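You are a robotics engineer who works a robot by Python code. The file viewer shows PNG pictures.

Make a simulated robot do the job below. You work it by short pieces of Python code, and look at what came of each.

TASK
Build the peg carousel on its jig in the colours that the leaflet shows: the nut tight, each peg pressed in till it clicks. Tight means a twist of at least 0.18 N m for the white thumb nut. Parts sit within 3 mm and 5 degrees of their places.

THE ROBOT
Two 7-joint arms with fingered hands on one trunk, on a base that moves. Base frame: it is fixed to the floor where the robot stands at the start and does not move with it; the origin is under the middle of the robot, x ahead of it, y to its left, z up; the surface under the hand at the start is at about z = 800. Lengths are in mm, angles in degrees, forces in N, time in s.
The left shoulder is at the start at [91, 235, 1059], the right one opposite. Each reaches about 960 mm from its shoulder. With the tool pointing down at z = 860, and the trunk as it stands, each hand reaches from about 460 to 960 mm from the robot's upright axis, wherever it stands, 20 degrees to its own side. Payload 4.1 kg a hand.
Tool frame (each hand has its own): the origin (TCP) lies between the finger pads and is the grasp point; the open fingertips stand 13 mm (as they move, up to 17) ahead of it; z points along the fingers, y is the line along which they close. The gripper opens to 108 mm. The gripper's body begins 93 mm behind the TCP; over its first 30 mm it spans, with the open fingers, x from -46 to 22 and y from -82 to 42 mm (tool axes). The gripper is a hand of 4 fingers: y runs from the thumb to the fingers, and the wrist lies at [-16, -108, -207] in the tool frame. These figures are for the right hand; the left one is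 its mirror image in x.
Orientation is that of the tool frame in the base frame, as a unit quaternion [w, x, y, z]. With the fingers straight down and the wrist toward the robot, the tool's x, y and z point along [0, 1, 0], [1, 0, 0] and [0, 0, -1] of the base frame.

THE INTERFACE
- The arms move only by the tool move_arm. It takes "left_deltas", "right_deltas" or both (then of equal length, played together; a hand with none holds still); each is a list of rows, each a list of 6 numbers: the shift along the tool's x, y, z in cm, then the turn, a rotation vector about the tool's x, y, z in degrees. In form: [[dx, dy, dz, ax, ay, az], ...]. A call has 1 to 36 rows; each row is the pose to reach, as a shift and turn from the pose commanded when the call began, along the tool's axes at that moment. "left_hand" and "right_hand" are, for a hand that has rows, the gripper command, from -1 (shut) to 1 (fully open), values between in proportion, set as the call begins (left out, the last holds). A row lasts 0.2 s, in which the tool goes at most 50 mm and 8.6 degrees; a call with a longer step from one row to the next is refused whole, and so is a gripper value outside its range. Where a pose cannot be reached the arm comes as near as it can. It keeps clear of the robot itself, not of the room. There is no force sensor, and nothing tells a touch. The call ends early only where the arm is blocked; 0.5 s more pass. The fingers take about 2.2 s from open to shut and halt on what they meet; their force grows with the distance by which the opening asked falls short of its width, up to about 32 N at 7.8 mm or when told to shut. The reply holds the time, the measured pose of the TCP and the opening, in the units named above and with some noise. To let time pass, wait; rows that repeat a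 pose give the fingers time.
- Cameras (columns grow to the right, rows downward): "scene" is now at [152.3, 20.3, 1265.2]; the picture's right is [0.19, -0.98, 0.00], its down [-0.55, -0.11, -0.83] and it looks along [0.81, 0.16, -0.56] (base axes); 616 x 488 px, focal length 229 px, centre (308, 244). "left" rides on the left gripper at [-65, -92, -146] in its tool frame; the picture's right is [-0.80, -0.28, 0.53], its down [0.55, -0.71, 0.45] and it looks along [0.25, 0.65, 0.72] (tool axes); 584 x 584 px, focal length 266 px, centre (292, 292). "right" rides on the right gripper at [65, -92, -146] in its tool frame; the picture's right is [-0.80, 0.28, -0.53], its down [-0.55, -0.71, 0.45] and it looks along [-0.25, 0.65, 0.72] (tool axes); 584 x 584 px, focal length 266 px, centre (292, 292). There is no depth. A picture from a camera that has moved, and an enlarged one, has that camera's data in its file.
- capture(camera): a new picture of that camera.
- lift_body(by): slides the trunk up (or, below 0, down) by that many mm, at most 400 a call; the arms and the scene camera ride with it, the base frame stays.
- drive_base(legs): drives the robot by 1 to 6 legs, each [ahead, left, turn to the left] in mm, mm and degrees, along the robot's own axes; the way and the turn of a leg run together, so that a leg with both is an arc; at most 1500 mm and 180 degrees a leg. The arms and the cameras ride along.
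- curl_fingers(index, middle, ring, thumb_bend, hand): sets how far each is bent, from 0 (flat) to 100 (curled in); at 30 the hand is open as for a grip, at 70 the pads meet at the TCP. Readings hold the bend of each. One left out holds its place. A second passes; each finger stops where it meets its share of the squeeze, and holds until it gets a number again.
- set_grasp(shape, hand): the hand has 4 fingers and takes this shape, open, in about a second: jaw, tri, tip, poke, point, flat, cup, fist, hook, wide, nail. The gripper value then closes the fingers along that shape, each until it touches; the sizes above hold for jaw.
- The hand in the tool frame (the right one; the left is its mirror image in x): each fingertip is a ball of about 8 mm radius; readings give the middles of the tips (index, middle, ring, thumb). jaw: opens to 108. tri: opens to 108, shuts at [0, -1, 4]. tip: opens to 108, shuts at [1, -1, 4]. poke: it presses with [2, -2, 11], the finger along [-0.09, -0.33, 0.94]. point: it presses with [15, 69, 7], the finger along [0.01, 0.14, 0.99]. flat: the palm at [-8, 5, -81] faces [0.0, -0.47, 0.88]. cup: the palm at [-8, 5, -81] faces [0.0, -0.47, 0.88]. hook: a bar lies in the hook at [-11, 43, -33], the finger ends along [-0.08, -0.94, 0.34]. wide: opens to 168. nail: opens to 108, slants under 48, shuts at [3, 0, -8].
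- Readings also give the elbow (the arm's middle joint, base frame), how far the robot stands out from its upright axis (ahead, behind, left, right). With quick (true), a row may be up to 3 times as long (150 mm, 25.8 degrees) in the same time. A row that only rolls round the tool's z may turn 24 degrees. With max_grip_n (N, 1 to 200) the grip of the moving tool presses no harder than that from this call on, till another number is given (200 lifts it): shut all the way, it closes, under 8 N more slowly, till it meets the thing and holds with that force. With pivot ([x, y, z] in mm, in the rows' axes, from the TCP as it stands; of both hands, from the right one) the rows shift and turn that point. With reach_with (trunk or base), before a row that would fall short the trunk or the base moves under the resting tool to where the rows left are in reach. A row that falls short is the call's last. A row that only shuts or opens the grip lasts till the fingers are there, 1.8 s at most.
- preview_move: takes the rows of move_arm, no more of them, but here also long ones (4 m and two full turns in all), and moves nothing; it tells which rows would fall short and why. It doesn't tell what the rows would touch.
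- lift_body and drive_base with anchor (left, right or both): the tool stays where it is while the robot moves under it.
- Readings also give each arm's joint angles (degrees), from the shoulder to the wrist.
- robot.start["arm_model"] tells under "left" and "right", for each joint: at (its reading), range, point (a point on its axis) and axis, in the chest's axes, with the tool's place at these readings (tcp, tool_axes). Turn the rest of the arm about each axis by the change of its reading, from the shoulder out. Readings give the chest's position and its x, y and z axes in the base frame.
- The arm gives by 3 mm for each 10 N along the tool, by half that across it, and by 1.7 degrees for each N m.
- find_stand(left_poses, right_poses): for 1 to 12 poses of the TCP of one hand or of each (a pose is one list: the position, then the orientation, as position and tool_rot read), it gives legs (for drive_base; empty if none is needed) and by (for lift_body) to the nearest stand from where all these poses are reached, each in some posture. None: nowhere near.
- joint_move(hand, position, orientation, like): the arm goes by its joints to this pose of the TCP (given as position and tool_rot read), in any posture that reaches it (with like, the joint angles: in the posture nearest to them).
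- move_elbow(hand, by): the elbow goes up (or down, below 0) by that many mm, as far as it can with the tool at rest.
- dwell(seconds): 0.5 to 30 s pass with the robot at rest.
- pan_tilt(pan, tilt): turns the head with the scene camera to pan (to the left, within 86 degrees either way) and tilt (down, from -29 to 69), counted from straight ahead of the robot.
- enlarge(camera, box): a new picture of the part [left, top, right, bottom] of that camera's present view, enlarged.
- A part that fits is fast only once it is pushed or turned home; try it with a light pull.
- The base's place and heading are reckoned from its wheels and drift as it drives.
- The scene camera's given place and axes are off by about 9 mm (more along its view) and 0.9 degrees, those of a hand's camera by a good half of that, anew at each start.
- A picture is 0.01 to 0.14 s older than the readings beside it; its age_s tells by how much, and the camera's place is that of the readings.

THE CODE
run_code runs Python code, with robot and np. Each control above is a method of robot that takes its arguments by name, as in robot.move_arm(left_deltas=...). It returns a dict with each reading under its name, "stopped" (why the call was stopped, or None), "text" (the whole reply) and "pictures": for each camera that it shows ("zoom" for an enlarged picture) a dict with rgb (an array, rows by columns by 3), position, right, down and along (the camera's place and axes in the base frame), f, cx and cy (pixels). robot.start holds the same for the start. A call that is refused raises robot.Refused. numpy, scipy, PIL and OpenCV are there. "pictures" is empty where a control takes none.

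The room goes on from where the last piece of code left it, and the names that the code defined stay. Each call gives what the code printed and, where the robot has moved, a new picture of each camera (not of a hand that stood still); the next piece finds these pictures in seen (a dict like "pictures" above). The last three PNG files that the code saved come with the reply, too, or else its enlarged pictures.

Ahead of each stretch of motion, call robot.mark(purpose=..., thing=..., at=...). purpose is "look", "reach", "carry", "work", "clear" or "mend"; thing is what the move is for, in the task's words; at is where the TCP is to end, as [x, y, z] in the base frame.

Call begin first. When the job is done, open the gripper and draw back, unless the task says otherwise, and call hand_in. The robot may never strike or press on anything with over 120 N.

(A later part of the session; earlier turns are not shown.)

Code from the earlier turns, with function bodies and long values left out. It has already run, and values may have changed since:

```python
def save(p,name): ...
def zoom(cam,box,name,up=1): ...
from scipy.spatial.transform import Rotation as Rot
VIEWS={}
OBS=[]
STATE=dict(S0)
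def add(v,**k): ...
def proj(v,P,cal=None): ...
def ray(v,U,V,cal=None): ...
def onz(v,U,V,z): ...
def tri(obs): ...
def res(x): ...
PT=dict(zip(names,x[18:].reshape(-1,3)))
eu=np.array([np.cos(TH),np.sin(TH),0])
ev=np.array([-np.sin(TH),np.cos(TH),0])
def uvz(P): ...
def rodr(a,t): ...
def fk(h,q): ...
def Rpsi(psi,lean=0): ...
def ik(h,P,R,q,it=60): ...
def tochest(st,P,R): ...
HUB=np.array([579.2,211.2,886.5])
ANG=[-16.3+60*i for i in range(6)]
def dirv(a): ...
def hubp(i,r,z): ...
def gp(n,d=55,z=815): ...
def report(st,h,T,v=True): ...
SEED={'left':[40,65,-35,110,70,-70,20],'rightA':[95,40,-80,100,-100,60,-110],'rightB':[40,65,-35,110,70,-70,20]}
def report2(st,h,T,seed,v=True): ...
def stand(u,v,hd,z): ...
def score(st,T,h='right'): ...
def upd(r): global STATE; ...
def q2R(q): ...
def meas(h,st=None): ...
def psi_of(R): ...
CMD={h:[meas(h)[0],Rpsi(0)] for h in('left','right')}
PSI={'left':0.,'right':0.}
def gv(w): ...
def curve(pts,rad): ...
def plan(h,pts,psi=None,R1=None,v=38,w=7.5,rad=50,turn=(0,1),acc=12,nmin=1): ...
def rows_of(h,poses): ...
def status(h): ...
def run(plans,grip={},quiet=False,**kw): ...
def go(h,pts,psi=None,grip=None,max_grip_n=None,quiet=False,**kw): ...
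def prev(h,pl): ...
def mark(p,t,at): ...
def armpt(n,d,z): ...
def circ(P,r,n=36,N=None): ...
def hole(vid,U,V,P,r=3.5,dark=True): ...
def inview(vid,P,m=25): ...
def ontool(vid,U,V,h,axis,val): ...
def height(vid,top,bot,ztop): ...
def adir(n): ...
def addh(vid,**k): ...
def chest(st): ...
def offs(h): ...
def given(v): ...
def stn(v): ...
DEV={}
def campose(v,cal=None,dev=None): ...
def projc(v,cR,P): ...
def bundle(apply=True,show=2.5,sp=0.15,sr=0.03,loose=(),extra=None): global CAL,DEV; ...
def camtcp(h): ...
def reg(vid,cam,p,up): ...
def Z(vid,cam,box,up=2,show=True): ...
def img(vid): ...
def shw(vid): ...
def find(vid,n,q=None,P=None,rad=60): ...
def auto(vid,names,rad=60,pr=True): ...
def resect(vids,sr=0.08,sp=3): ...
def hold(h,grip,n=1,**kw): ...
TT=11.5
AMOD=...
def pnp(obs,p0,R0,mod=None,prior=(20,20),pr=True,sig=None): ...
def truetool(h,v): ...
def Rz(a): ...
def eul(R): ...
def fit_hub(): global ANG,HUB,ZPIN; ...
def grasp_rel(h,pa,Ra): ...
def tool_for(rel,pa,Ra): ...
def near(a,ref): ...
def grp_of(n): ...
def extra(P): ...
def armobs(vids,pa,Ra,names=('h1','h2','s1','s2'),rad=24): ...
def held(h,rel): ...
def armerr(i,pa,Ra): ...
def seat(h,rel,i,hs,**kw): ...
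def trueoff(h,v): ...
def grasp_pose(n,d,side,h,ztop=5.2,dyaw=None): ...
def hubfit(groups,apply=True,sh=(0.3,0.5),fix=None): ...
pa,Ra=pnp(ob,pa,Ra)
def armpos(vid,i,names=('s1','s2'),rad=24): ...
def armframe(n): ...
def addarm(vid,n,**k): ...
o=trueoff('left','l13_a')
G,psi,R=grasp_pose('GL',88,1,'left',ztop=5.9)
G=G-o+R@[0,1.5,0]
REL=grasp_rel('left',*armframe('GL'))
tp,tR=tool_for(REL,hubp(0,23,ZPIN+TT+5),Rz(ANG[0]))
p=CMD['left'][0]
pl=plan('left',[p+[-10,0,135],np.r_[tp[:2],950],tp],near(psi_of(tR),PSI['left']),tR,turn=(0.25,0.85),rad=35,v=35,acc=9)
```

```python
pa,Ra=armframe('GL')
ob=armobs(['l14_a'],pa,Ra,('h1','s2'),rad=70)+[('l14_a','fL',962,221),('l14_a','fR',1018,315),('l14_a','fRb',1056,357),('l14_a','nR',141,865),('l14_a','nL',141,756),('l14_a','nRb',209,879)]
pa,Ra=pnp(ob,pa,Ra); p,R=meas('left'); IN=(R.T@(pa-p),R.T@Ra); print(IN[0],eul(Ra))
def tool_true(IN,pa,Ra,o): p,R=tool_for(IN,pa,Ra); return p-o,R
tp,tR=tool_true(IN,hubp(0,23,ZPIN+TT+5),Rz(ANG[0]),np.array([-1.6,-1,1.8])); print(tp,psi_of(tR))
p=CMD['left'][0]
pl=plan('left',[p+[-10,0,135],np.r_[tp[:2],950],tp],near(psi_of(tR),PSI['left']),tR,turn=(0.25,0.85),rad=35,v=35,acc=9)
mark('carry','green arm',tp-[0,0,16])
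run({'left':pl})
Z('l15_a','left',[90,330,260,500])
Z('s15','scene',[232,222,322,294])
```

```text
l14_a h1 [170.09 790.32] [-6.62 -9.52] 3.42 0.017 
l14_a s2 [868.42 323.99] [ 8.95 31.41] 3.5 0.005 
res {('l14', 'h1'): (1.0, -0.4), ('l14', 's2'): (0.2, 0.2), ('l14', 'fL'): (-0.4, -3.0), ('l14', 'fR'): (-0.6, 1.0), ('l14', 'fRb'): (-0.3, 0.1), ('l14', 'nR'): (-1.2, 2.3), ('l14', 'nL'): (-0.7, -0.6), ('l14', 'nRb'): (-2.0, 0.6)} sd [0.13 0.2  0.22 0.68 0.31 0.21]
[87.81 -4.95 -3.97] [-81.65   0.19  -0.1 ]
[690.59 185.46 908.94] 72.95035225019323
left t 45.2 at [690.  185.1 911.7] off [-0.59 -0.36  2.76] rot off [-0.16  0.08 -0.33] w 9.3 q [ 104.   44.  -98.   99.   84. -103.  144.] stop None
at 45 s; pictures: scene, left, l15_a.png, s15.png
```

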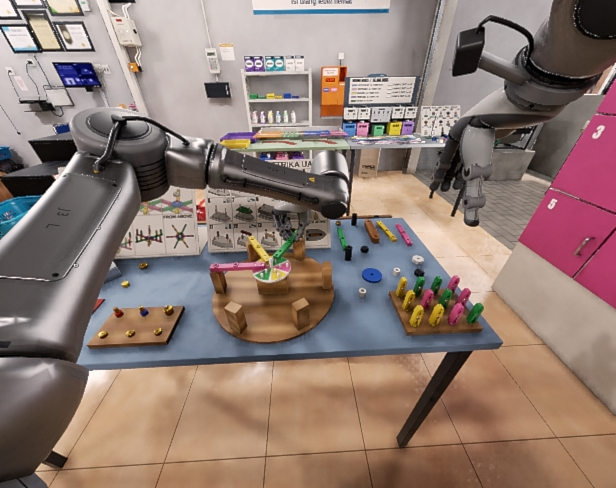

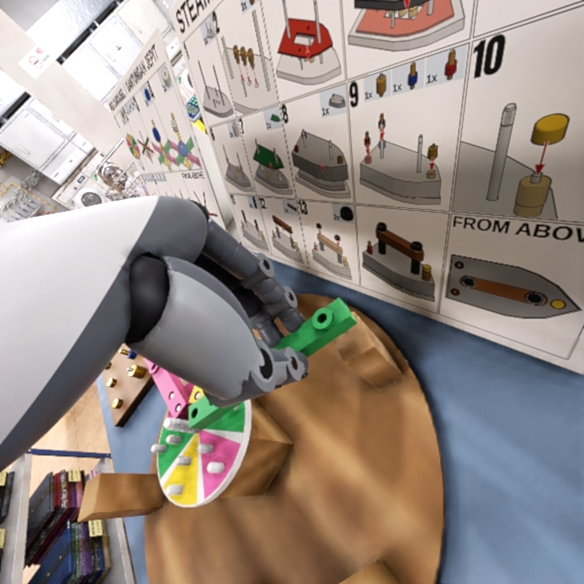

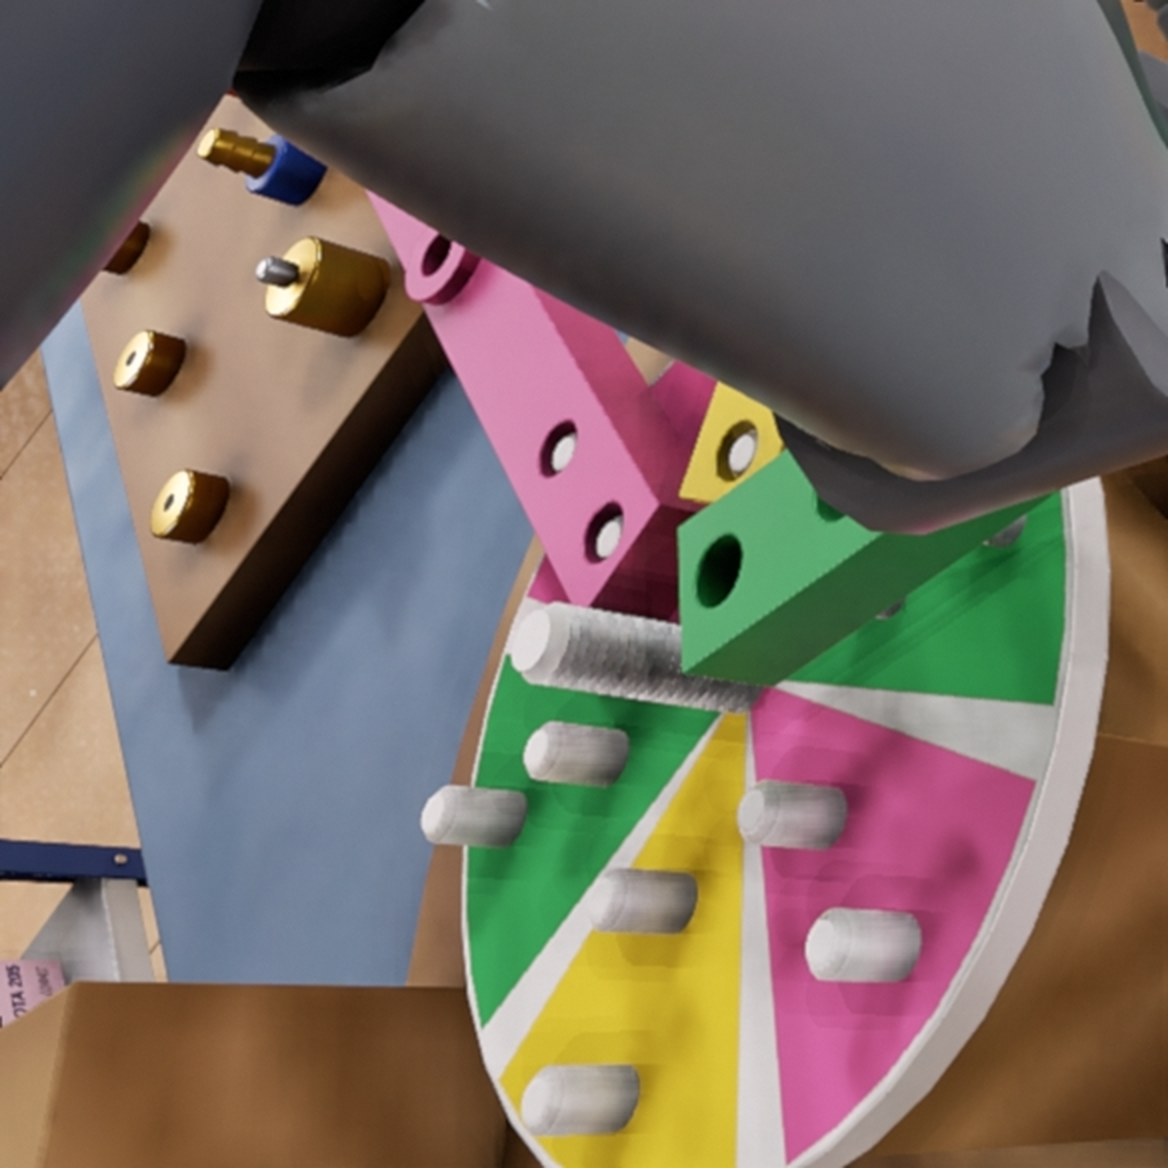

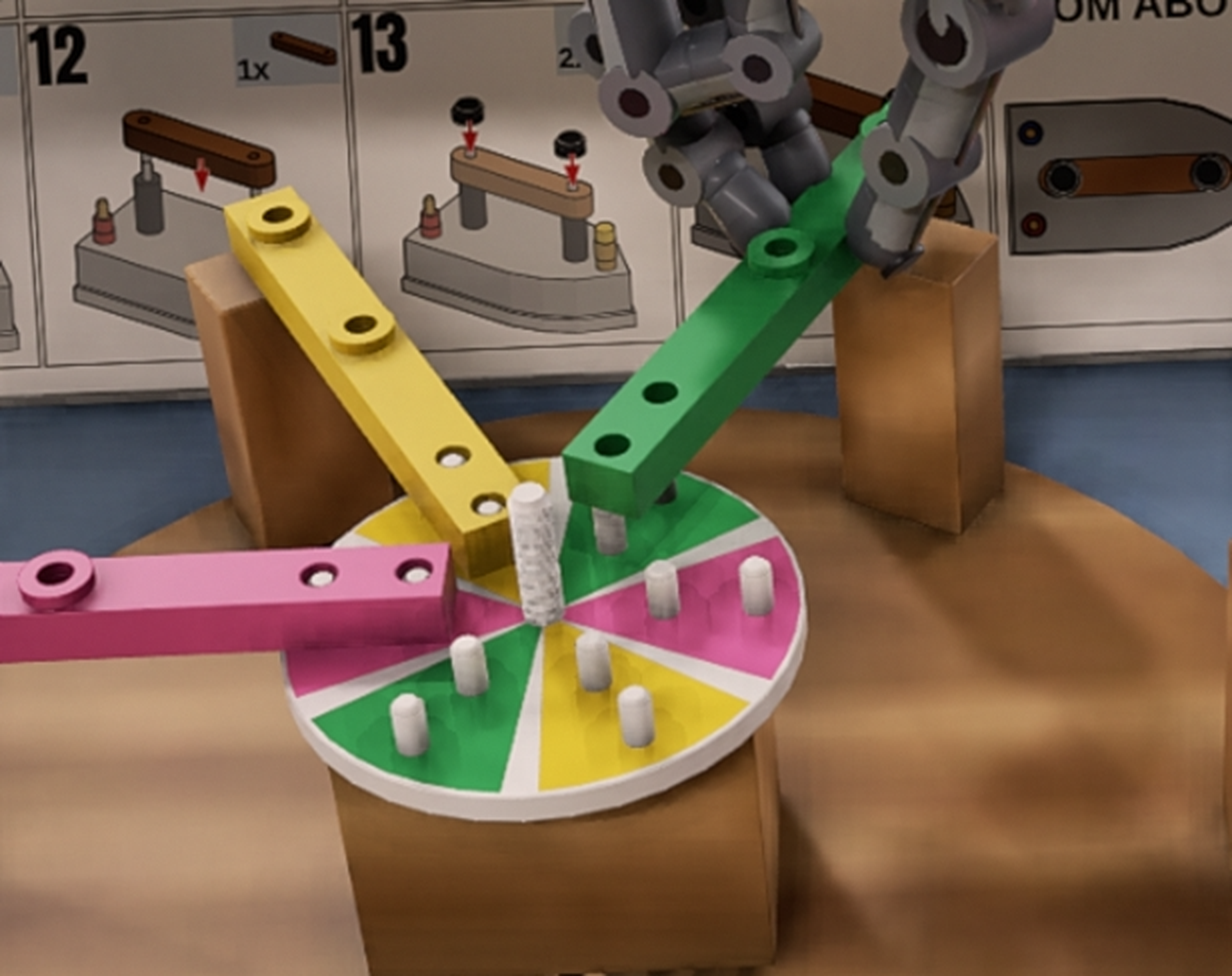

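```python
add('l15_a',c0a=(1053,705),c5b=(1035,781),c5a=(788,1166),c3b=(483,1029),c4a=(498,1081),p3i=(539,753),p3o=(434,815),p4i=(601,902),p4o=(537,1100),p5i=(753,815),p5o=(822,947),stud=(529,642))
add('s15',c1a=(550,462),c0a=(761,517),c5b=(779,539),c5a=(772,680),c4b=(749,704),c4a=(540,790),c3b=(501,792),c3a=(312,719),c2b=(296,697),c1b=(357,534),p5i=(661,567),p5o=(756,563),p4i=(592,638),p4o=(635,692),p3i=(467,642),p3o=(407,701),stud=(527,492))
add('s15',b0d=(951,284),b0c=(998,237))
hubfit([['l15_a'],['s15']]); print(trueoff('left','l15_a'))
Z('l15_b','left',[260,270,380,390],show=False)
p,R=truetool('left','l15_a'); pa,Ra=p+R@IN[0],R@IN[1]
ob=armobs(['l15_a','l15_b'],pa,Ra,('h1','s2'),rad=50)+armobs(['s15'],pa,Ra,('h1','h2','s1'),rad=30)+[('l15_a','nL',678,526),('l15_a','nR',684,673),('l15_a','nRb',770,686),('s15','nL',563,455),('s15','nR',634,473),('s15','nRb',639,517)]
pa,Ra=pnp(ob,pa,Ra); armerr(0,pa,Ra); print(R.T@(pa-p))
armpos('s15',1); armpos('s15',2)
```

```text
hub shift [ 0.35  0.13 -0.63] rms 1.316781008321094 {('left', 45.2): array([ 0.31, -0.91, -0.2 , -0.08,  0.08, -0.01]), ('scene', 45.2): array([-1.8 ,  0.86,  0.5 ,  0.01, -0.03,  0.01])}
[-0.45 -1.46  2.45]
l15_a h1 [718.63 570.91] [16.29 29.49] 3.52 0.016 
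l15_b s2 [603.36 469.63] [-15.74 -27.64] 3.41 0.01 
s15 h1 [612.23 445.21] [11.73 14.53] 3.56 0.019 
s15 h2 [660.3  392.63] [ 8.23 11.22] 3.58 0.016 
s15 s1 [780.71 247.51] [-0.28  2.15] 3.43 0.019 
res {('l15', 'h1'): (1.1, -0.4), ('l15', 's2'): (-0.5, 0.3), ('s15', 'h1'): (1.1, -1.4), ('s15', 'h2'): (0.7, -0.8), ('s15', 's1'): (-0.8, 1.7), ('l15', 'nL'): (-0.1, 2.8), ('l15', 'nR'): (-1.0, -0.3), ('l15', 'nRb'): (0.8, 0.3), ('s15', 'nL'): (-0.7, -3.3), ('s15', 'nR'): (-2.1, -1.3), ('s15', 'nRb'): (-1.1, 1.2)} sd [0.05 0.07 0.08 0.6  0.11 0.09]
h1 bottom err (radial, side, height) [ 1.13 -2.3  14.23] h2 [ 1.1  -1.41 14.55] yaw,pitch,roll [ 2.82 -1.03 -0.23]
[87.77 -7.77 -1.84]
arm 1 s1 [ 0.63 -0.83  0.  ] 3.33 0.014
arm 1 s2 [ 0.65 -1.47  0.  ] 3.34 0.016
arm 2 s1 [0.94 0.26 0.  ] 3.43 0.008
at 45 s; pictures: 113_zoom.png
```

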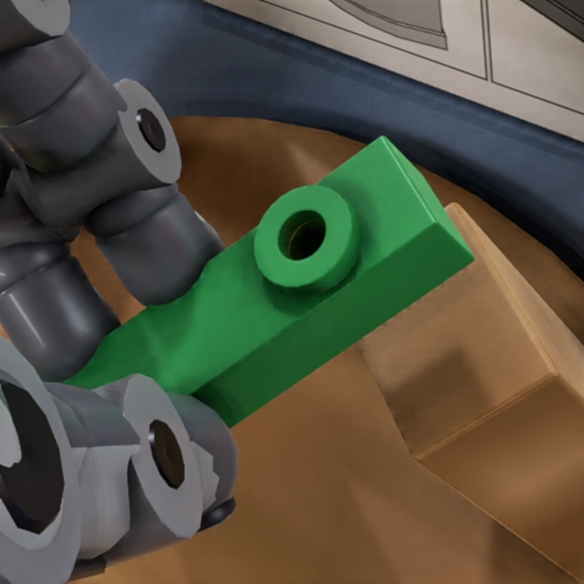

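```python
REL=grasp_rel('left',pa,Ra)
seat('left',REL,0,[13.6,12.6,11.5,9.5,6.5,3.5,1,-0.6])
Z('s16','scene',[232,222,322,294])
```

```text
left t 47.3 at [688.  182.2 895.7] off [-1.34 -1.5   3.15] rot off [-0.3  -0.14  0.08] w 9.4 q [ 102.   44.  -98.  100.   82. -102.  143.] stop None
at 47 s; pictures: scene, left, s16.png
```

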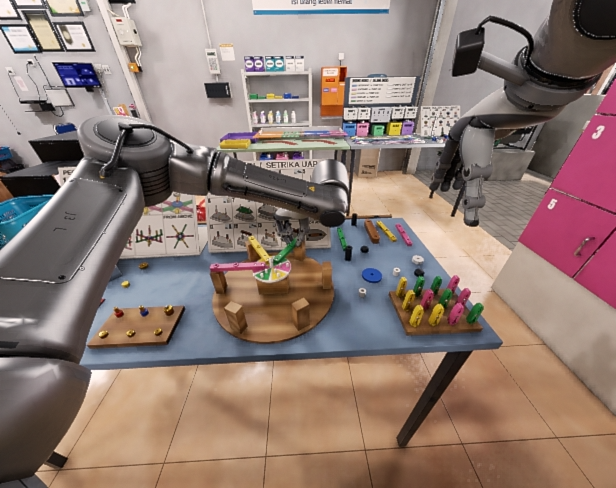

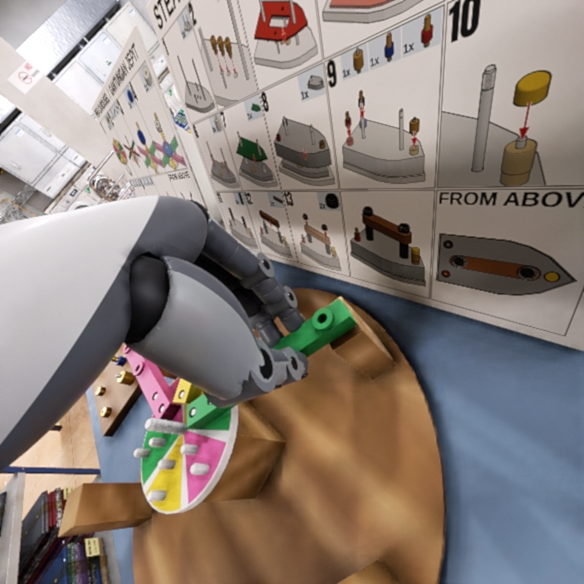

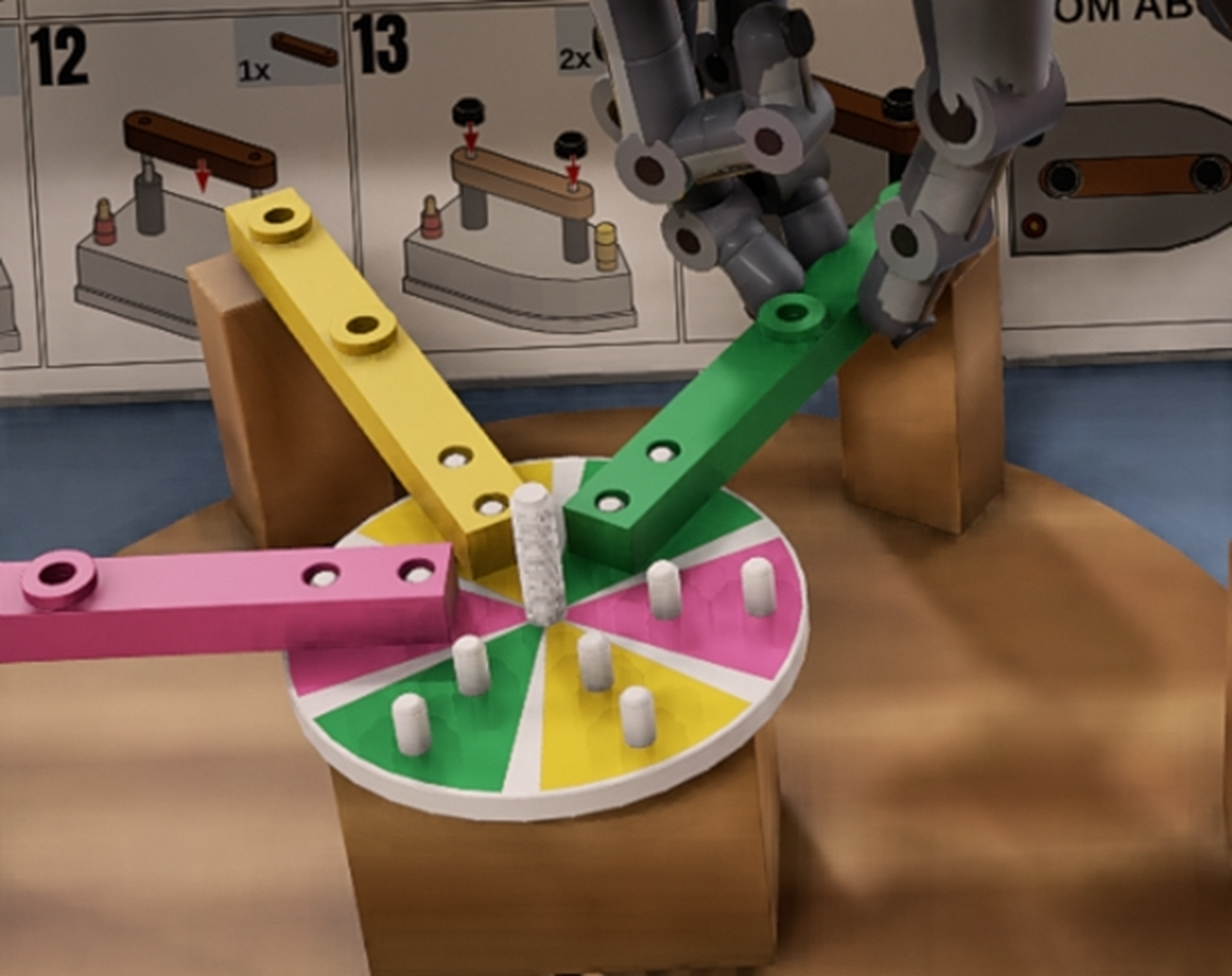

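```python
print('leg foot',uvz(onz('scene0',402,447,0)),'left leg',uvz(onz('scene0',60,466,0)))
for q in [(448,243),(480,192),(556,154),(452,272),(500,325),(584,345)]: print(q,uvz(onz('l1_a',(q[0]-240)*7.787,(q[1]-335)*7.787,300)))
def W(u,v,z): return u*eu+v*ev+[0,0,z]
TA=[('GR',armpt('GR',120,813),108),('p3',hubp(3,143,905),77),('YR',armpt('YR',88,813),115),('p4',hubp(4,111,905),137),('PR',armpt('PR',52,813),105),('p5',hubp(5,75,905),17),('p5up',hubp(5,75,950),17),
  ('disc',[682,-56,815],60),('nut',[773,-198,815],100),('hubA',[581,211,915],170),('hubB',[581,211,915],0)]
for u0,v0,hd in [(110,-100,13.7),(110,-150,13.7),(130,-100,13.7),(130,-150,13.7),(110,-150,22),(110,-100,22)]:
    print(u0,v0,hd,[(z,score(stand(u0,v0,hd,z),TA)) for z in(1043,1100,1150,1200)])
report2(stand(120,-130,13.7,1100),'right',TA,SEED['rightB']);
```

```text
leg foot [ 449.09 -407.96   -0.  ] left leg [ 456.64 1017.3     0.  ]
(448, 243) [ 235.65 -146.42  300.  ]
(480, 192) [  65.62 -242.9   300.  ]
(556, 154) [-126.93 -208.91  300.  ]
(452, 272) [285.38 -56.7  300.  ]
(500, 325) [293.48 128.29 300.  ]
(584, 345) [205.99 236.53 300.  ]
110 -100 13.7 [(1043, ('disc', 10)), (1100, ('disc', 13)), (1150, ('YR', -2)), (1200, ('YR', -16))]
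110 -150 13.7 [(1043, ('disc', 12)), (1100, ('disc', 15)), (1150, ('disc', 18)), (1200, ('YR', -10))]
130 -100 13.7 [(1043, ('disc', 7)), (1100, ('disc', 9)), (1150, ('disc', 13)), (1200, ('p5up', 17))]
130 -150 13.7 [(1043, ('disc', 8)), (1100, ('disc', 11)), (1150, ('disc', 15)), (1200, ('p5', 19))]
110 -150 22 [(1043, ('disc', 6)), (1100, ('disc', 8)), (1150, ('disc', 12)), (1200, ('disc', 17))]
110 -100 22 [(1043, ('disc', 4)), (1100, ('disc', 7)), (1150, ('disc', 11)), (1200, ('p5up', 13))]
right GR 108 err 0.0 marg 44 [ 65.  34. -53.  83.  94. -71. -41.] elbow [ 433. -358.  -98.]
right p3 77 err 0.0 marg 26 [ 90.   9. -79. 118.  51. -70.  70.] elbow [ 463. -152.    2.]
right YR 115 err 0.0 marg 27 [ 70.  35. -48.  47. 104. -88. -79.] elbow [ 444. -355.  -59.]
right p4 137 err 0.0 marg 27 [ 77.  25. -62. 117.  97. -68. -19.] elbow [ 464. -277.  -46.]
right PR 105 err 0.0 marg 32 [ 64.  44. -45.  60. 104. -83. -69.] elbow [ 412. -420.  -72.]
right p5 17 err 0.0 marg 21 [100.  24. -91. 123.  58. -88. 122.] elbow [ 465. -223.   93.]
right p5up 17 err 0.0 marg 20 [107.  26. -89. 124.  65. -85. 121.] elbow [ 453. -225.  143.]
right disc 60 err 0.0 marg 12 [ 47.  51. -58. 132.  46. -69.  39.] elbow [ 337. -486. -139.]
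right nut 100 err 0.0 marg 37 [ 46.  62. -41. 107. 100. -70. -42.] elbow [ 302. -537.  -92.]
right hubA 170 err 0.0 marg 25 [ 89.   8. -62.  72. 119. -90. -73.] elbow [ 461. -145.    6.]
right hubB 0 err 0.0 marg 28 [113.  10. -93. 107.  75. -87. 136.] elbow [ 432. -111.  144.]
at 47 s; pictures: none, as the robot has not moved
```

```python
PK=np.array([484,534,975.])
mark('clear','green arm',PK)
hold('left',gv(32))
p=CMD['left'][0]
pl=plan('left',[p+[0,0,75],PK],-23.7,turn=(0.12,0.95),rad=50,v=42); prev('left',pl)
run({'left':pl})
Z('s17','scene',[205,222,322,315])
Pc,Rc=tochest((4,4,0,1043),[734,-258,1020],Rpsi(91)); qB,err,mg,ps=ik('right',Pc,Rc,SEED['rightB']); print(qB,err,mg,ps[3])
```

```text
left t 49.0 at [688.6 182.  894.1] off [-0.74 -1.7   1.55] rot off [-0.3  -0.14  0.08] w 33.1 q [ 102.   44.  -98.  100.   82. -102.  143.] stop None
[[-9.3, 24.1, 4.1], [8.7, 24.2, 4.3], [26.7, -8.4, -60.8], [1.8, -25.6, 2.7]] [58.0, 58.0, 95.0, 58.0]
19 rows; every row is in reach
left fingertips at the last pose, as now bent (base frame): [[501.0, 515.0, 972.0], [509.0, 531.0, 972.0], [486.0, 561.0, 1036.0], [461.0, 545.0, 973.0]]
left t 53.9 at [483.  532.7 977.5] off [-1.  -1.3  2.5] rot off [-0.    0.    0.03] w 33.1 q [105. 119. -98. 118. 111. -56.  -7.] stop None
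[ 88.14  50.38 -50.67  54.67 116.86 -97.3  -58.98] 6.931113937952678e-14 17.703541706790276 [ 421.65 -411.94   86.32]
at 54 s; pictures: scene, left, s17.png
```

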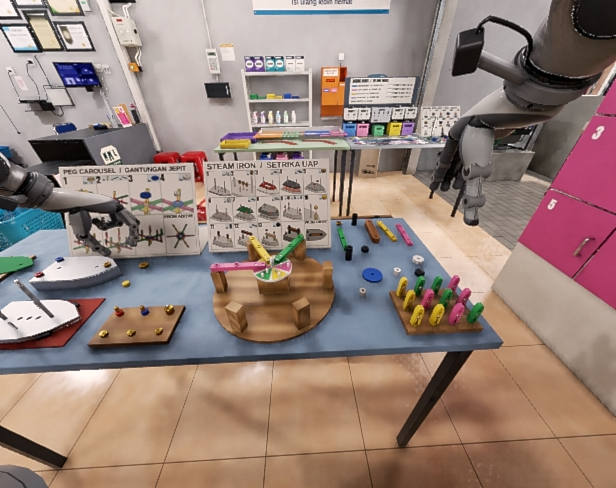

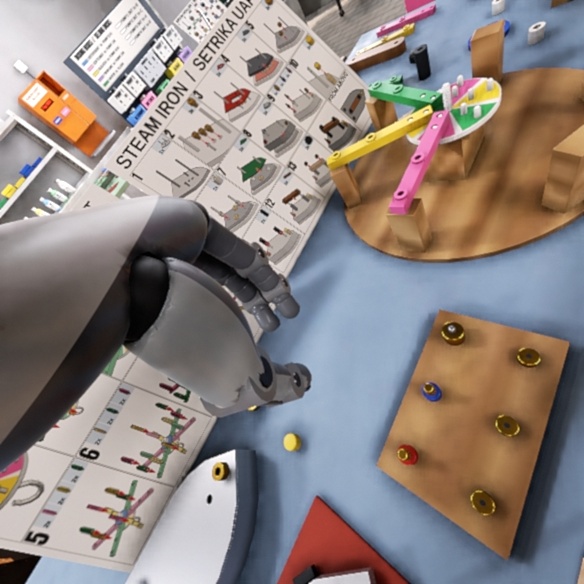

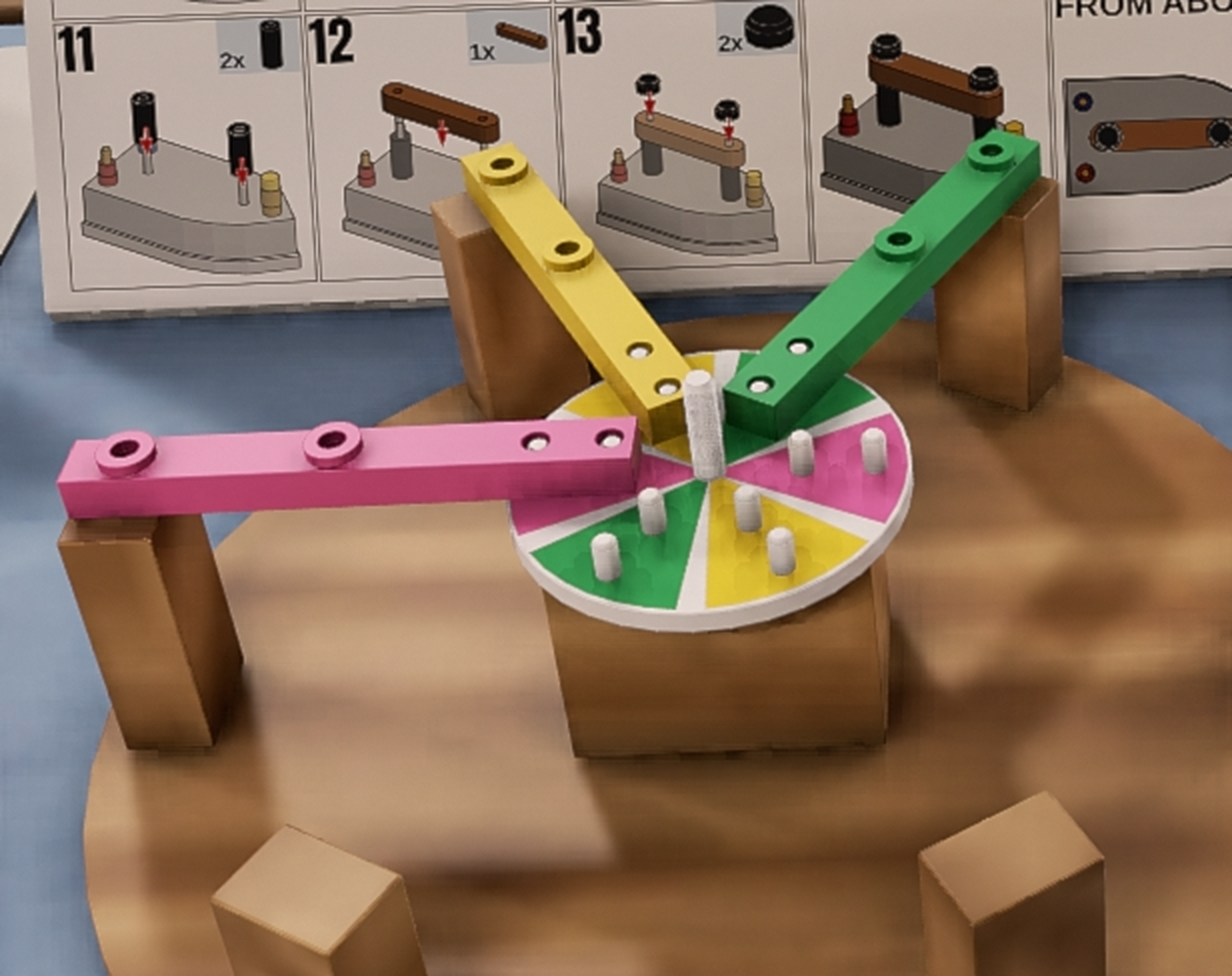

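```python
def R2q(R):
    x,y,z,w=Rot.from_matrix(R).as_quat(); return [float(w),float(x),float(y),float(z)]
q0=np.array(STATE['right_joint angles'])
for t in np.linspace(0,1,6):
    p,R,ps,_=fk('right',q0+(qB-q0)*t); print(uvz(p+[4,4,1043]))
mark('reach','pink arm',armpt('PR',52,813))
r=upd(robot.set_grasp(shape='tri',hand='right'))
try:
    r=upd(robot.joint_move(hand='right',position=[734,-258,1020],orientation=R2q(Rpsi(91)),like=[float(a) for a in qB])); print(r['text'])
    CMD['right']=[np.array([734,-258,1020.]),Rpsi(91)]; PSI['right']=91.; status('right')
except robot.Refused as e: print('refused',e)
```

```text
[ 464.54 -235.12 1130.04]
[ 425.5   -66.63 1266.62]
[ 530.03 -143.31 1519.01]
[ 750.04 -400.01 1492.92]
[ 807.06 -507.61 1194.36]
[ 652.01 -424.5  1020.  ]
clock: 60.8
left_position: [482.9, 533.4, 975.9]
left_tool_rot: [0.0, 0.837, 0.547, 0.0]
left_gripper_width: 33.1
left_shape: tri
left_bend: [58.0, 58.0, 95.0, 58.0]
left_fingertips: [[-9.3, 24.1, 4.1], [8.7, 24.2, 4.3], [27.5, -7.5, -59.3], [1.8, -25.6, 2.7]]
left_joint angles: [105.4, 119.5, -97.9, 118.3, 111.2, -55.7, -7.0]
left_elbow: [42.5, 600.8, 1163.8]
right_position: [733.5, -257.9, 1020.0]
right_tool_rot: [0.0, -0.01, 1.0, -0.002]
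right_gripper_width: 105.3
right_shape: tri
right_bend: [30.0, 30.0, 95.0, 31.0]
right_fingertips: [[9.3, 61.0, 3.5], [-10.8, 62.3, 3.9], [-26.9, -8.0, -60.5], [-6.4, -61.3, 1.9]]
right_joint angles: [88.1, 51.1, -50.3, 56.6, 117.0, -97.1, -58.0]
right_elbow: [425.6, -412.7, 1129.6]
trunk travel left (down, up): [-550.0, 390.0]
robot x, y, heading: [4.3, 4.0, 0.0]
stands out: [802.0, 289.0, 675.0, 490.0]
chest position: [4.5, 1.5, 1042.4]
chest axes: [[1.0, 0.0, -0.0036], [0.0, 1.0, -0.0009], [0.0036, 0.0009, 1.0]]
head pan, tilt: [11.2, 33.9]
right t 60.8 at [ 733.5 -257.9 1020. ] off [-0.5  0.1  0. ] rot off [-0.23 -0.    0.15] w 105.3 q [ 88.  51. -50.  57. 117. -97. -58.] stop None
at 61 s; pictures: scene, right
```

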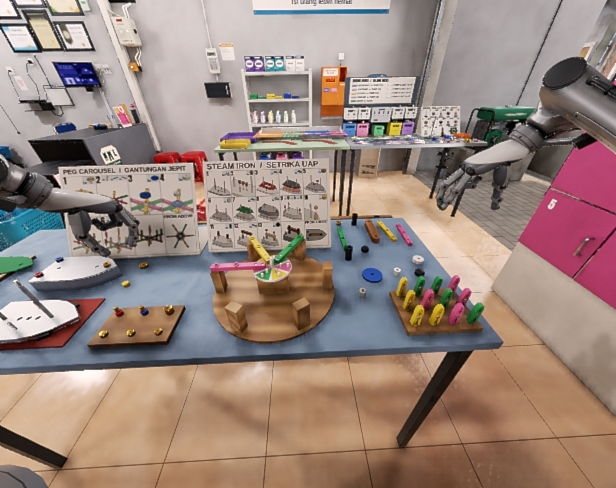

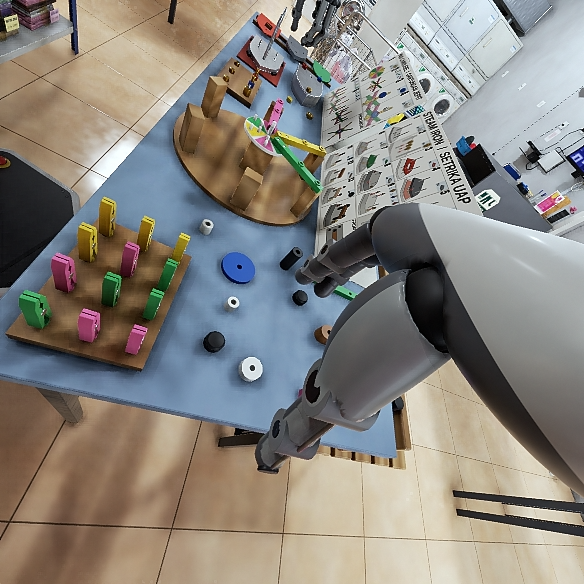

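```python
Z('r18_peg','right',[0,185,200,385])
Z('r18_a','right',[185,210,365,390])
Z('r18_h','right',[215,90,335,210])
```

```text
at 61 s; pictures: r18_peg.png, r18_a.png, r18_h.png
```

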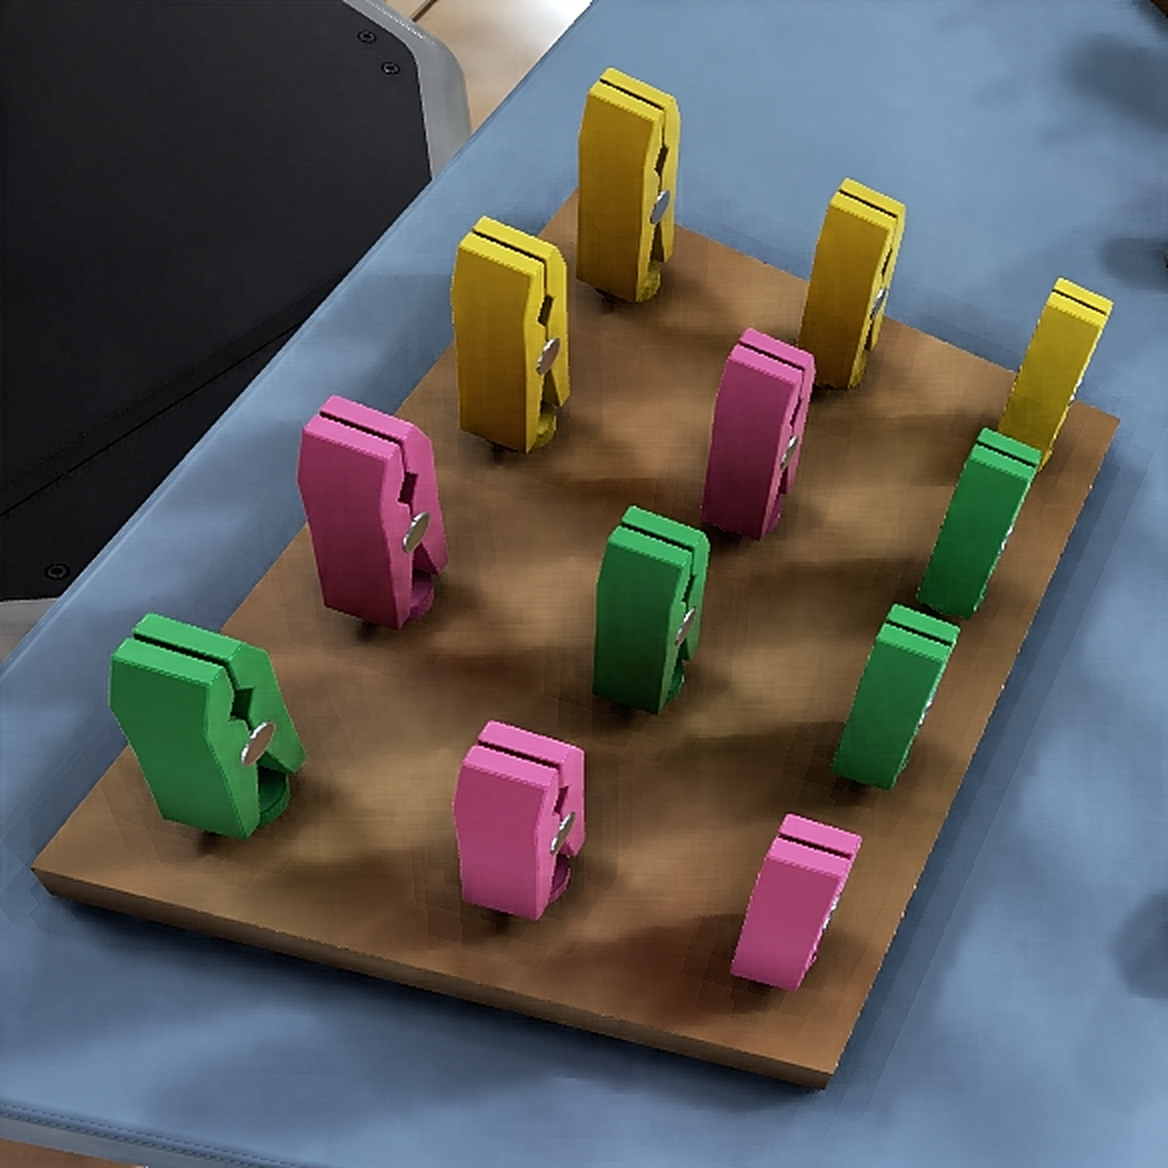

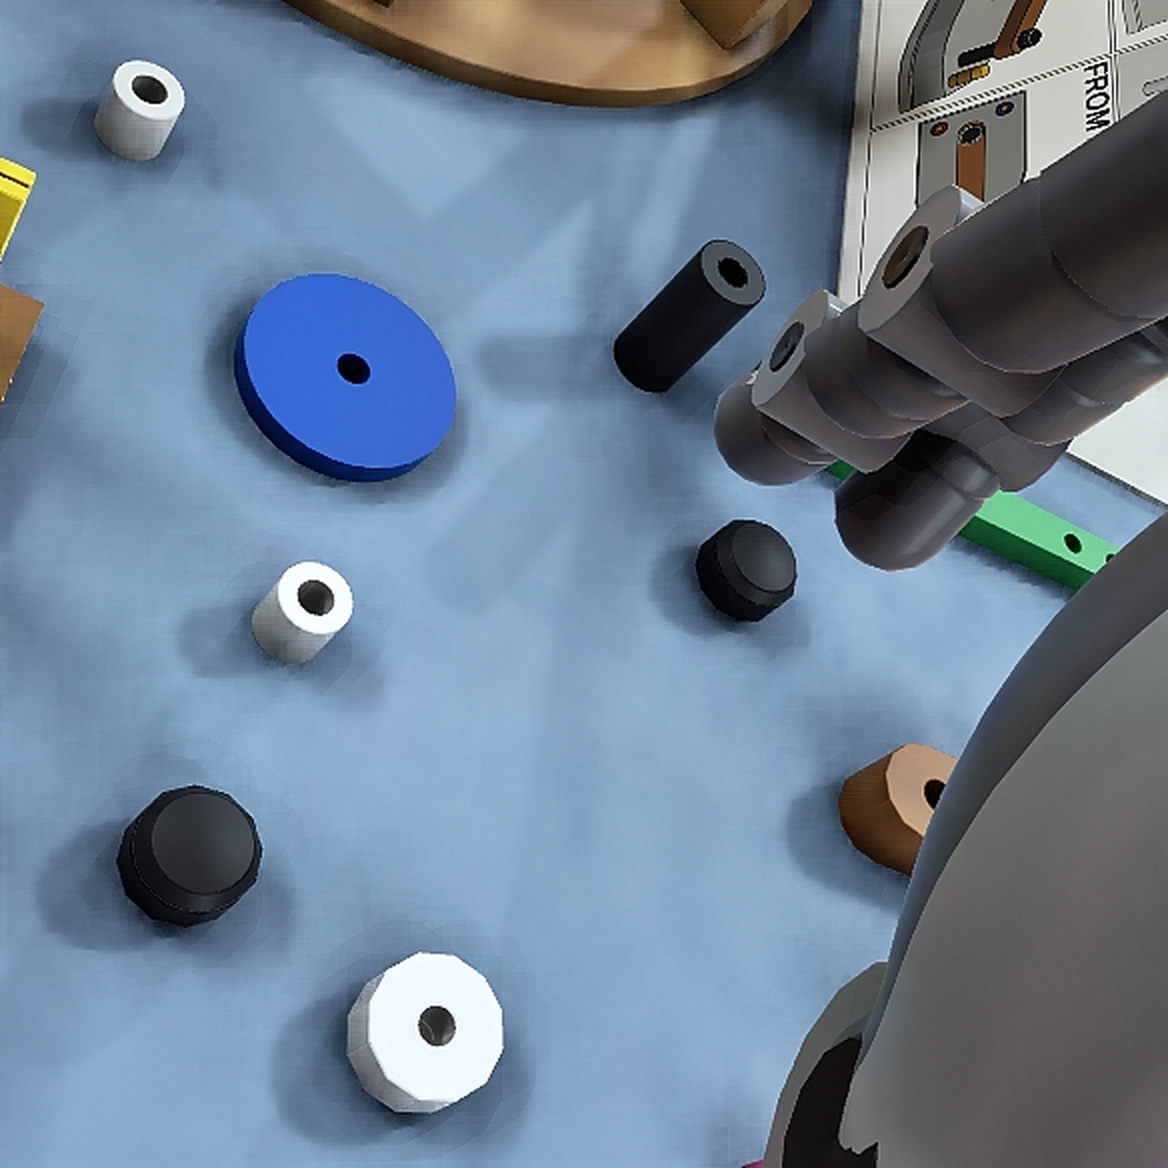

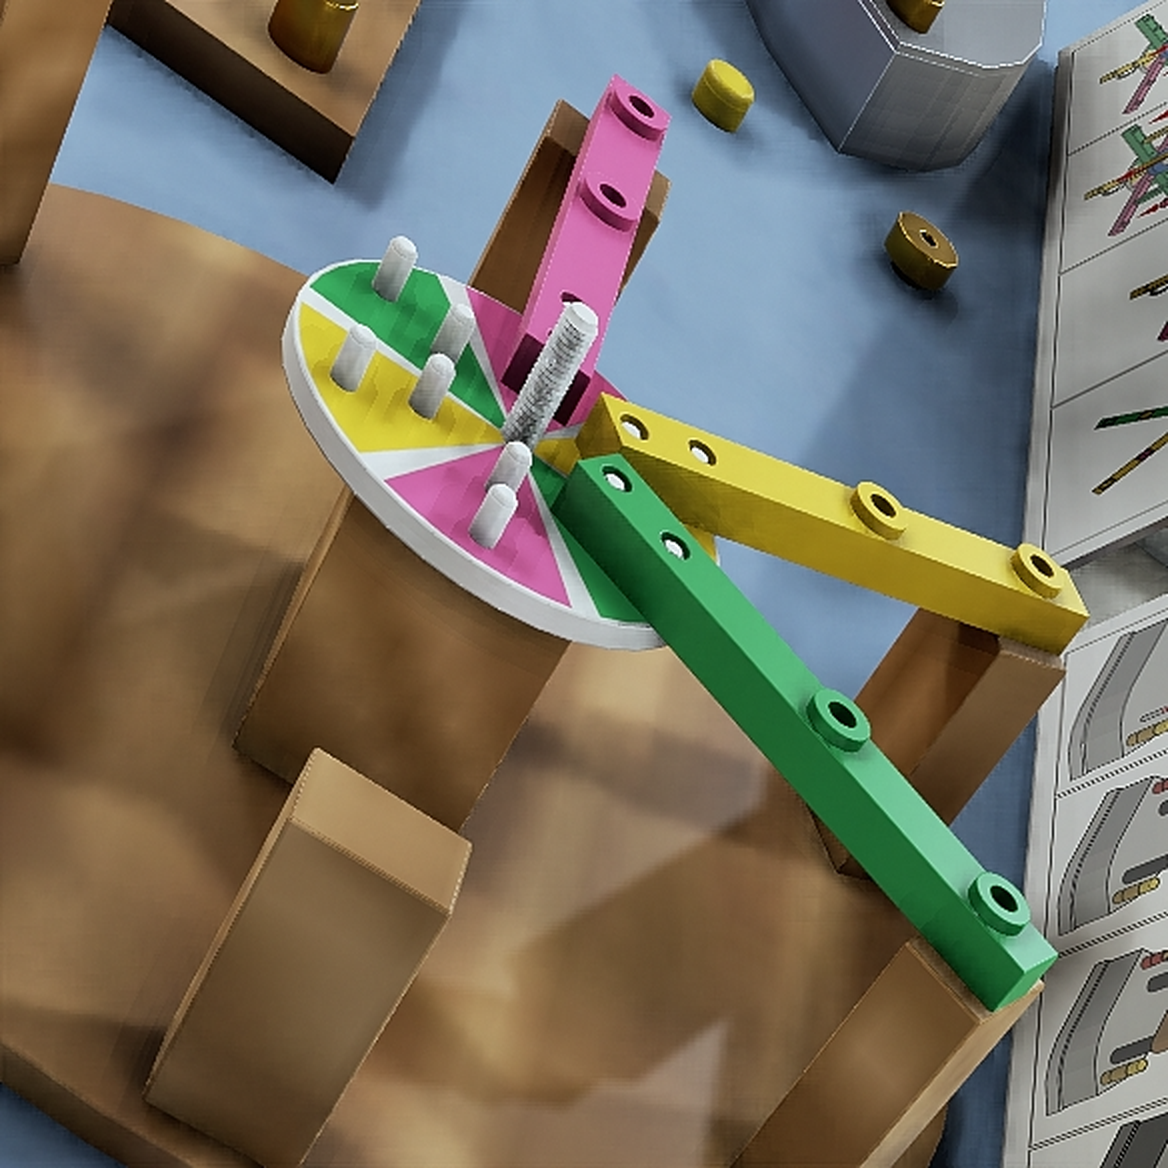

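```python
def addT(vid,d):
    for k,(a,b) in d.items(): add(vid,**{'T'+k+'a':a,'T'+k+'b':b})
addT('r18_peg',{'20':((600,80),(662,110)),'10':((839,190),(892,215)),'00':((1054,290),(1106,314)),'21':((474,230),(546,263)),'11':((739,341),(803,369)),'01':((976,444),(1033,468)),'22':((321,412),(404,445)),'12':((621,523),(692,551)),'02':((887,620),(950,647)),'23':((133,636),(227,666)),'13':((477,742),(559,769)),'03':((779,836),(852,858))})
addT('r_peg',{'00':((458,293),(471,242)),'01':((672,359),(681,308)),'02':((868,420),(874,369)),'03':((1052,476),(1053,426)),'10':((401,528),(415,468)),'11':((629,586),(639,529)),'12':((841,641),(847,586)),'13':((1035,691),(1037,637)),'20':((335,792),(350,727)),'21':((583,843),(593,779)),'22':((806,890),(812,828))})
addT('s_pegs',{'00':((283,232),(266,197)),'01':((481,222),(462,188)),'02':((683,214),(657,181)),'03':((877,206),(849,173)),'10':((370,386),(348,342)),'11':((583,376),(557,333)),'12':((794,365),(765,324)),'13':((1003,355),(971,316)),'20':((468,560),(442,509)),'21':((696,548),(666,498)),'22':((925,538),(890,488)),'23':((1149,526),(1111,479))})
add('r18_a',w2=(149,89),disc=(353,368.5),w1=(315.5,597),k1=(733,272),nut=(437,1025.5),GRh2=(1073.5,543))
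add('r18_h',b5d=(316,748),b5a=(471,846),b5b=(449,914),b5c=(291,819))
add('r18_peg',trfl=(1121,420),trfr=(833,1074),trnr=(31,868)); add('s_pegs',trfl=(108,352),trnl=(318,809),trnr=(1158,768)); add('r_peg',trfl=(291,253),trnl=(97,903))
ALL=list(OBS); keepH=(HUB.copy(),list(ANG))
OBS[:]=[o for o in OBS if not(o[0] in('l11_a','s11','l15_a','s15','l13_a'))]
_g2=grp_of
def grp_of(n): return 'pegtop' if n[0]=='T' else (None if '_' in n else _g2(n))
bundle(True,3.5,sp=0.9,sr=0.08,extra=extra); fit_hub(); HUB[2]=PT['c0a'][2]
for r_ in range(3): print([ (uvz((PT['T%d%da'%(r_,c)]+PT['T%d%db'%(r_,c)])/2).round(1).tolist(), round(np.linalg.norm(PT['T%d%da'%(r_,c)]-PT['T%d%db'%(r_,c)]),1), round(np.degrees(np.arctan2(*(PT['T%d%db'%(r_,c)]-PT['T%d%da'%(r_,c)])[1::-1])),1)) for c in range(4)])
for n in('disc','nut','trfl','trnl','trnr','w1','GRs1','PRs1'): print(n,PT[n],uvz(PT[n]))
```

```text
B cost 182.1 n 535
[[ -7.55 -10.04  -5.82  -0.61  -0.32   0.7    1.03   2.15   1.6    0.06   0.1    0.07]
 [  0.67   2.43   3.23   0.23   0.02   0.07   1.39   1.24   1.75   0.07   0.07   0.07]
 [  2.3   -0.15   3.3   -0.26  -0.13   0.02   1.5    1.25   1.93   0.08   0.08   0.08]]
{'h': 818.15, 's': 821.23, 'pegtop': 880.27, 'post': 886.69, 'hubtop': 887.11, 'pin': 897.78}
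   ('left', 0.0) [ 0.02  0.05 -0.26 -0.11 -0.08 -0.01]
   ('left', 5.1) [-0.45  0.01  0.22  0.09 -0.03  0.05]
   ('left', 6.9) [ 0.38  0.25  0.52  0.01 -0.01  0.04]
   ('left', 8.8) [-0.3  -1.14  0.62 -0.02  0.01 -0.03]
   ('left', 10.5) [ 0.43 -0.02  0.03  0.   -0.   -0.03]
   ('left', 13.5) [-0.01  1.12 -0.81  0.01  0.03  0.04]
   ('left', 16.2) [ 0.48 -0.71  0.22 -0.02 -0.03 -0.01]
   ('left', 24.1) [ 0.04  0.24 -0.08 -0.01  0.   -0.03]
   ('left', 27.2) [-0.67 -0.62 -0.78  0.04  0.04 -0.03]
   ('right', 0.0) [-0.52  0.17  0.23 -0.02  0.01 -0.06]
   ('right', 16.2) [ 0.26 -0.07 -0.26 -0.03 -0.01 -0.02]
   ('right', 60.8) [ 0.28  0.43  0.02 -0.02  0.05  0.08]
   ('scene', 0.0) [ 0.73 -0.02  0.27  0.    0.03 -0.  ]
   ('scene', 8.8) [ 0.14  0.07 -0.4  -0.01  0.02  0.01]
   ('scene', 13.5) [-0.03  0.07 -0.29 -0.02  0.01  0.01]
   ('scene', 16.2) [-0.83  0.09  0.69  0.04 -0.04 -0.02]
   s_jig b0c [-1.93  3.32]
   l_hub c4b [-3.8  -1.17]
   r18_peg T10b [3.57 1.21]
   r18_peg T01a [ 3.47 -0.76]
   r_peg T11a [-0.95  3.64]
   r_peg T20a [-1.36  4.6 ]
   r_peg T21a [-1.72  3.58]
   r_peg T22b [ 3.71 -2.24]
   s_pegs T20a [ 0.96 -4.16]
   s_pegs T22a [-3.34 -2.86]
hub [581.49 211.91 887.28] -16.306864468819366 897.7772484727911 rms 0.006624779047559425
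[([559.3, -261.2, 880.3], np.float64(10.8), np.float64(12.6)), ([559.4, -305.5, 880.2], np.float64(10.8), np.float64(12.7)), ([559.2, -349.5, 880.3], np.float64(11.2), np.float64(12.2)), ([559.3, -393.5, 880.2], np.float64(11.2), np.float64(14.5))]
[([515.1, -261.2, 880.3], np.float64(10.9), np.float64(13.9)), ([515.1, -305.2, 880.3], np.float64(11.3), np.float64(13.4)), ([515.2, -349.5, 880.3], np.float64(11.1), np.float64(13.1)), ([515.2, -393.6, 880.3], np.float64(11.1), np.float64(13.4))]
[([471.2, -261.3, 880.3], np.float64(10.9), np.float64(14.2)), ([471.4, -305.4, 880.3], np.float64(11.2), np.float64(13.6)), ([471.3, -349.4, 880.2], np.float64(11.4), np.float64(13.0)), ([471.3, -393.7, 880.3], np.float64(11.5), np.float64(12.8))]
disc [683.95 -55.86 814.19] [ 651.26 -216.26  814.19]
nut [ 775.27 -198.94  822.46] [ 706.09 -376.89  822.46]
trfl [617.68 -97.91 819.82] [ 576.92 -241.42  819.82]
trnl [ 495.97 -126.71  822.25] [ 451.85 -240.57  822.25]
trnr [ 538.24 -294.28  819.9 ] [ 453.23 -413.38  819.9 ]
w1 [ 705.76 -126.75  824.22] [ 655.66 -290.3   824.22]
GRs1 [859.33  43.43 821.25] [ 845.17 -161.33  821.25]
PRs1 [ 936.76 -177.56  821.22] [ 868.05 -394.37  821.22]
at 61 s; pictures: none, as the robot has not moved
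```

```python
def corr(st,p,R):
    c=st.get('corr')
    if c is None: return p,R
    return Rz(c[2])@p+[c[0],c[1],0],Rz(c[2])@R
def meas(h,st=None):
    st=st or STATE; return corr(st,np.array(st[h+'_position'],float),q2R(st[h+'_tool_rot']))
def chest(st):
    R=np.array(st['chest axes']).T; u,s,vt=np.linalg.svd(R); return corr(st,np.array(st['chest position']),u@vt)
def rebase(b0,dz):
    b1=STATE['robot x, y, heading']
    for h in CMD:
        p,R=CMD[h]; d=b1[2]-b0[2]
        CMD[h]=[Rz(d)@(p-[b0[0],b0[1],0])+[b1[0],b1[1],dz],Rz(d)@R]; PSI[h]+=d; status(h)
mark('reach','pink arm',armpt('PR',52,813))
b0=list(STATE['robot x, y, heading'])
r=upd(robot.lift_body(by=65))
r=upd(robot.drive_base(legs=[[130,-118.6,13.7]])); print(r['text'])
rebase(b0,65)
```

```text
clock: 64.2
left_position: [491.4, 524.7, 1041.2]
left_tool_rot: [0.001, 0.767, 0.641, 0.0]
left_gripper_width: 33.1
left_shape: tri
left_bend: [58.0, 58.0, 95.0, 58.0]
left_fingertips: [[-9.3, 24.1, 4.1], [8.7, 24.2, 4.3], [27.5, -7.5, -59.3], [1.8, -25.6, 2.7]]
left_joint angles: [108.6, 119.7, -101.0, 118.5, 110.4, -55.9, -6.8]
left_elbow: [49.0, 490.7, 1229.0]
right_position: [918.1, -186.3, 1085.6]
right_tool_rot: [0.001, -0.128, 0.992, -0.002]
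right_gripper_width: 105.3
right_shape: tri
right_bend: [30.0, 30.0, 95.0, 31.0]
right_fingertips: [[9.3, 61.0, 3.5], [-10.8, 62.3, 3.9], [-26.9, -8.0, -60.5], [-6.4, -61.3, 1.9]]
right_joint angles: [88.2, 51.3, -51.1, 56.7, 117.5, -96.6, -58.2]
right_elbow: [651.7, -412.6, 1196.3]
trunk travel left (down, up): [-616.0, 324.0]
robot x, y, heading: [140.0, -102.0, 13.4]
stands out: [802.0, 289.0, 676.0, 491.0]
chest position: [146.7, -102.3, 1109.7]
chest axes: [[0.9728, 0.2317, -0.0034], [-0.2317, 0.9728, -0.001], [0.003, 0.0018, 1.0]]
head pan, tilt: [11.2, 33.9]
left t 64.2 at [ 491.4  524.7 1041.2] off [ 7.59 -0.04  1.2 ] rot off [-0.09 -0.07  0.07] w 33.1 q [ 109.  120. -101.  118.  110.  -56.   -7.] stop None
right t 64.2 at [ 918.1 -186.3 1085.6] off [7.55 1.46 0.6 ] rot off [-0.21 -0.14  0.3 ] w 105.3 q [ 88.  51. -51.  57. 118. -97. -58.] stop None
at 64 s; pictures: scene, right, left
```

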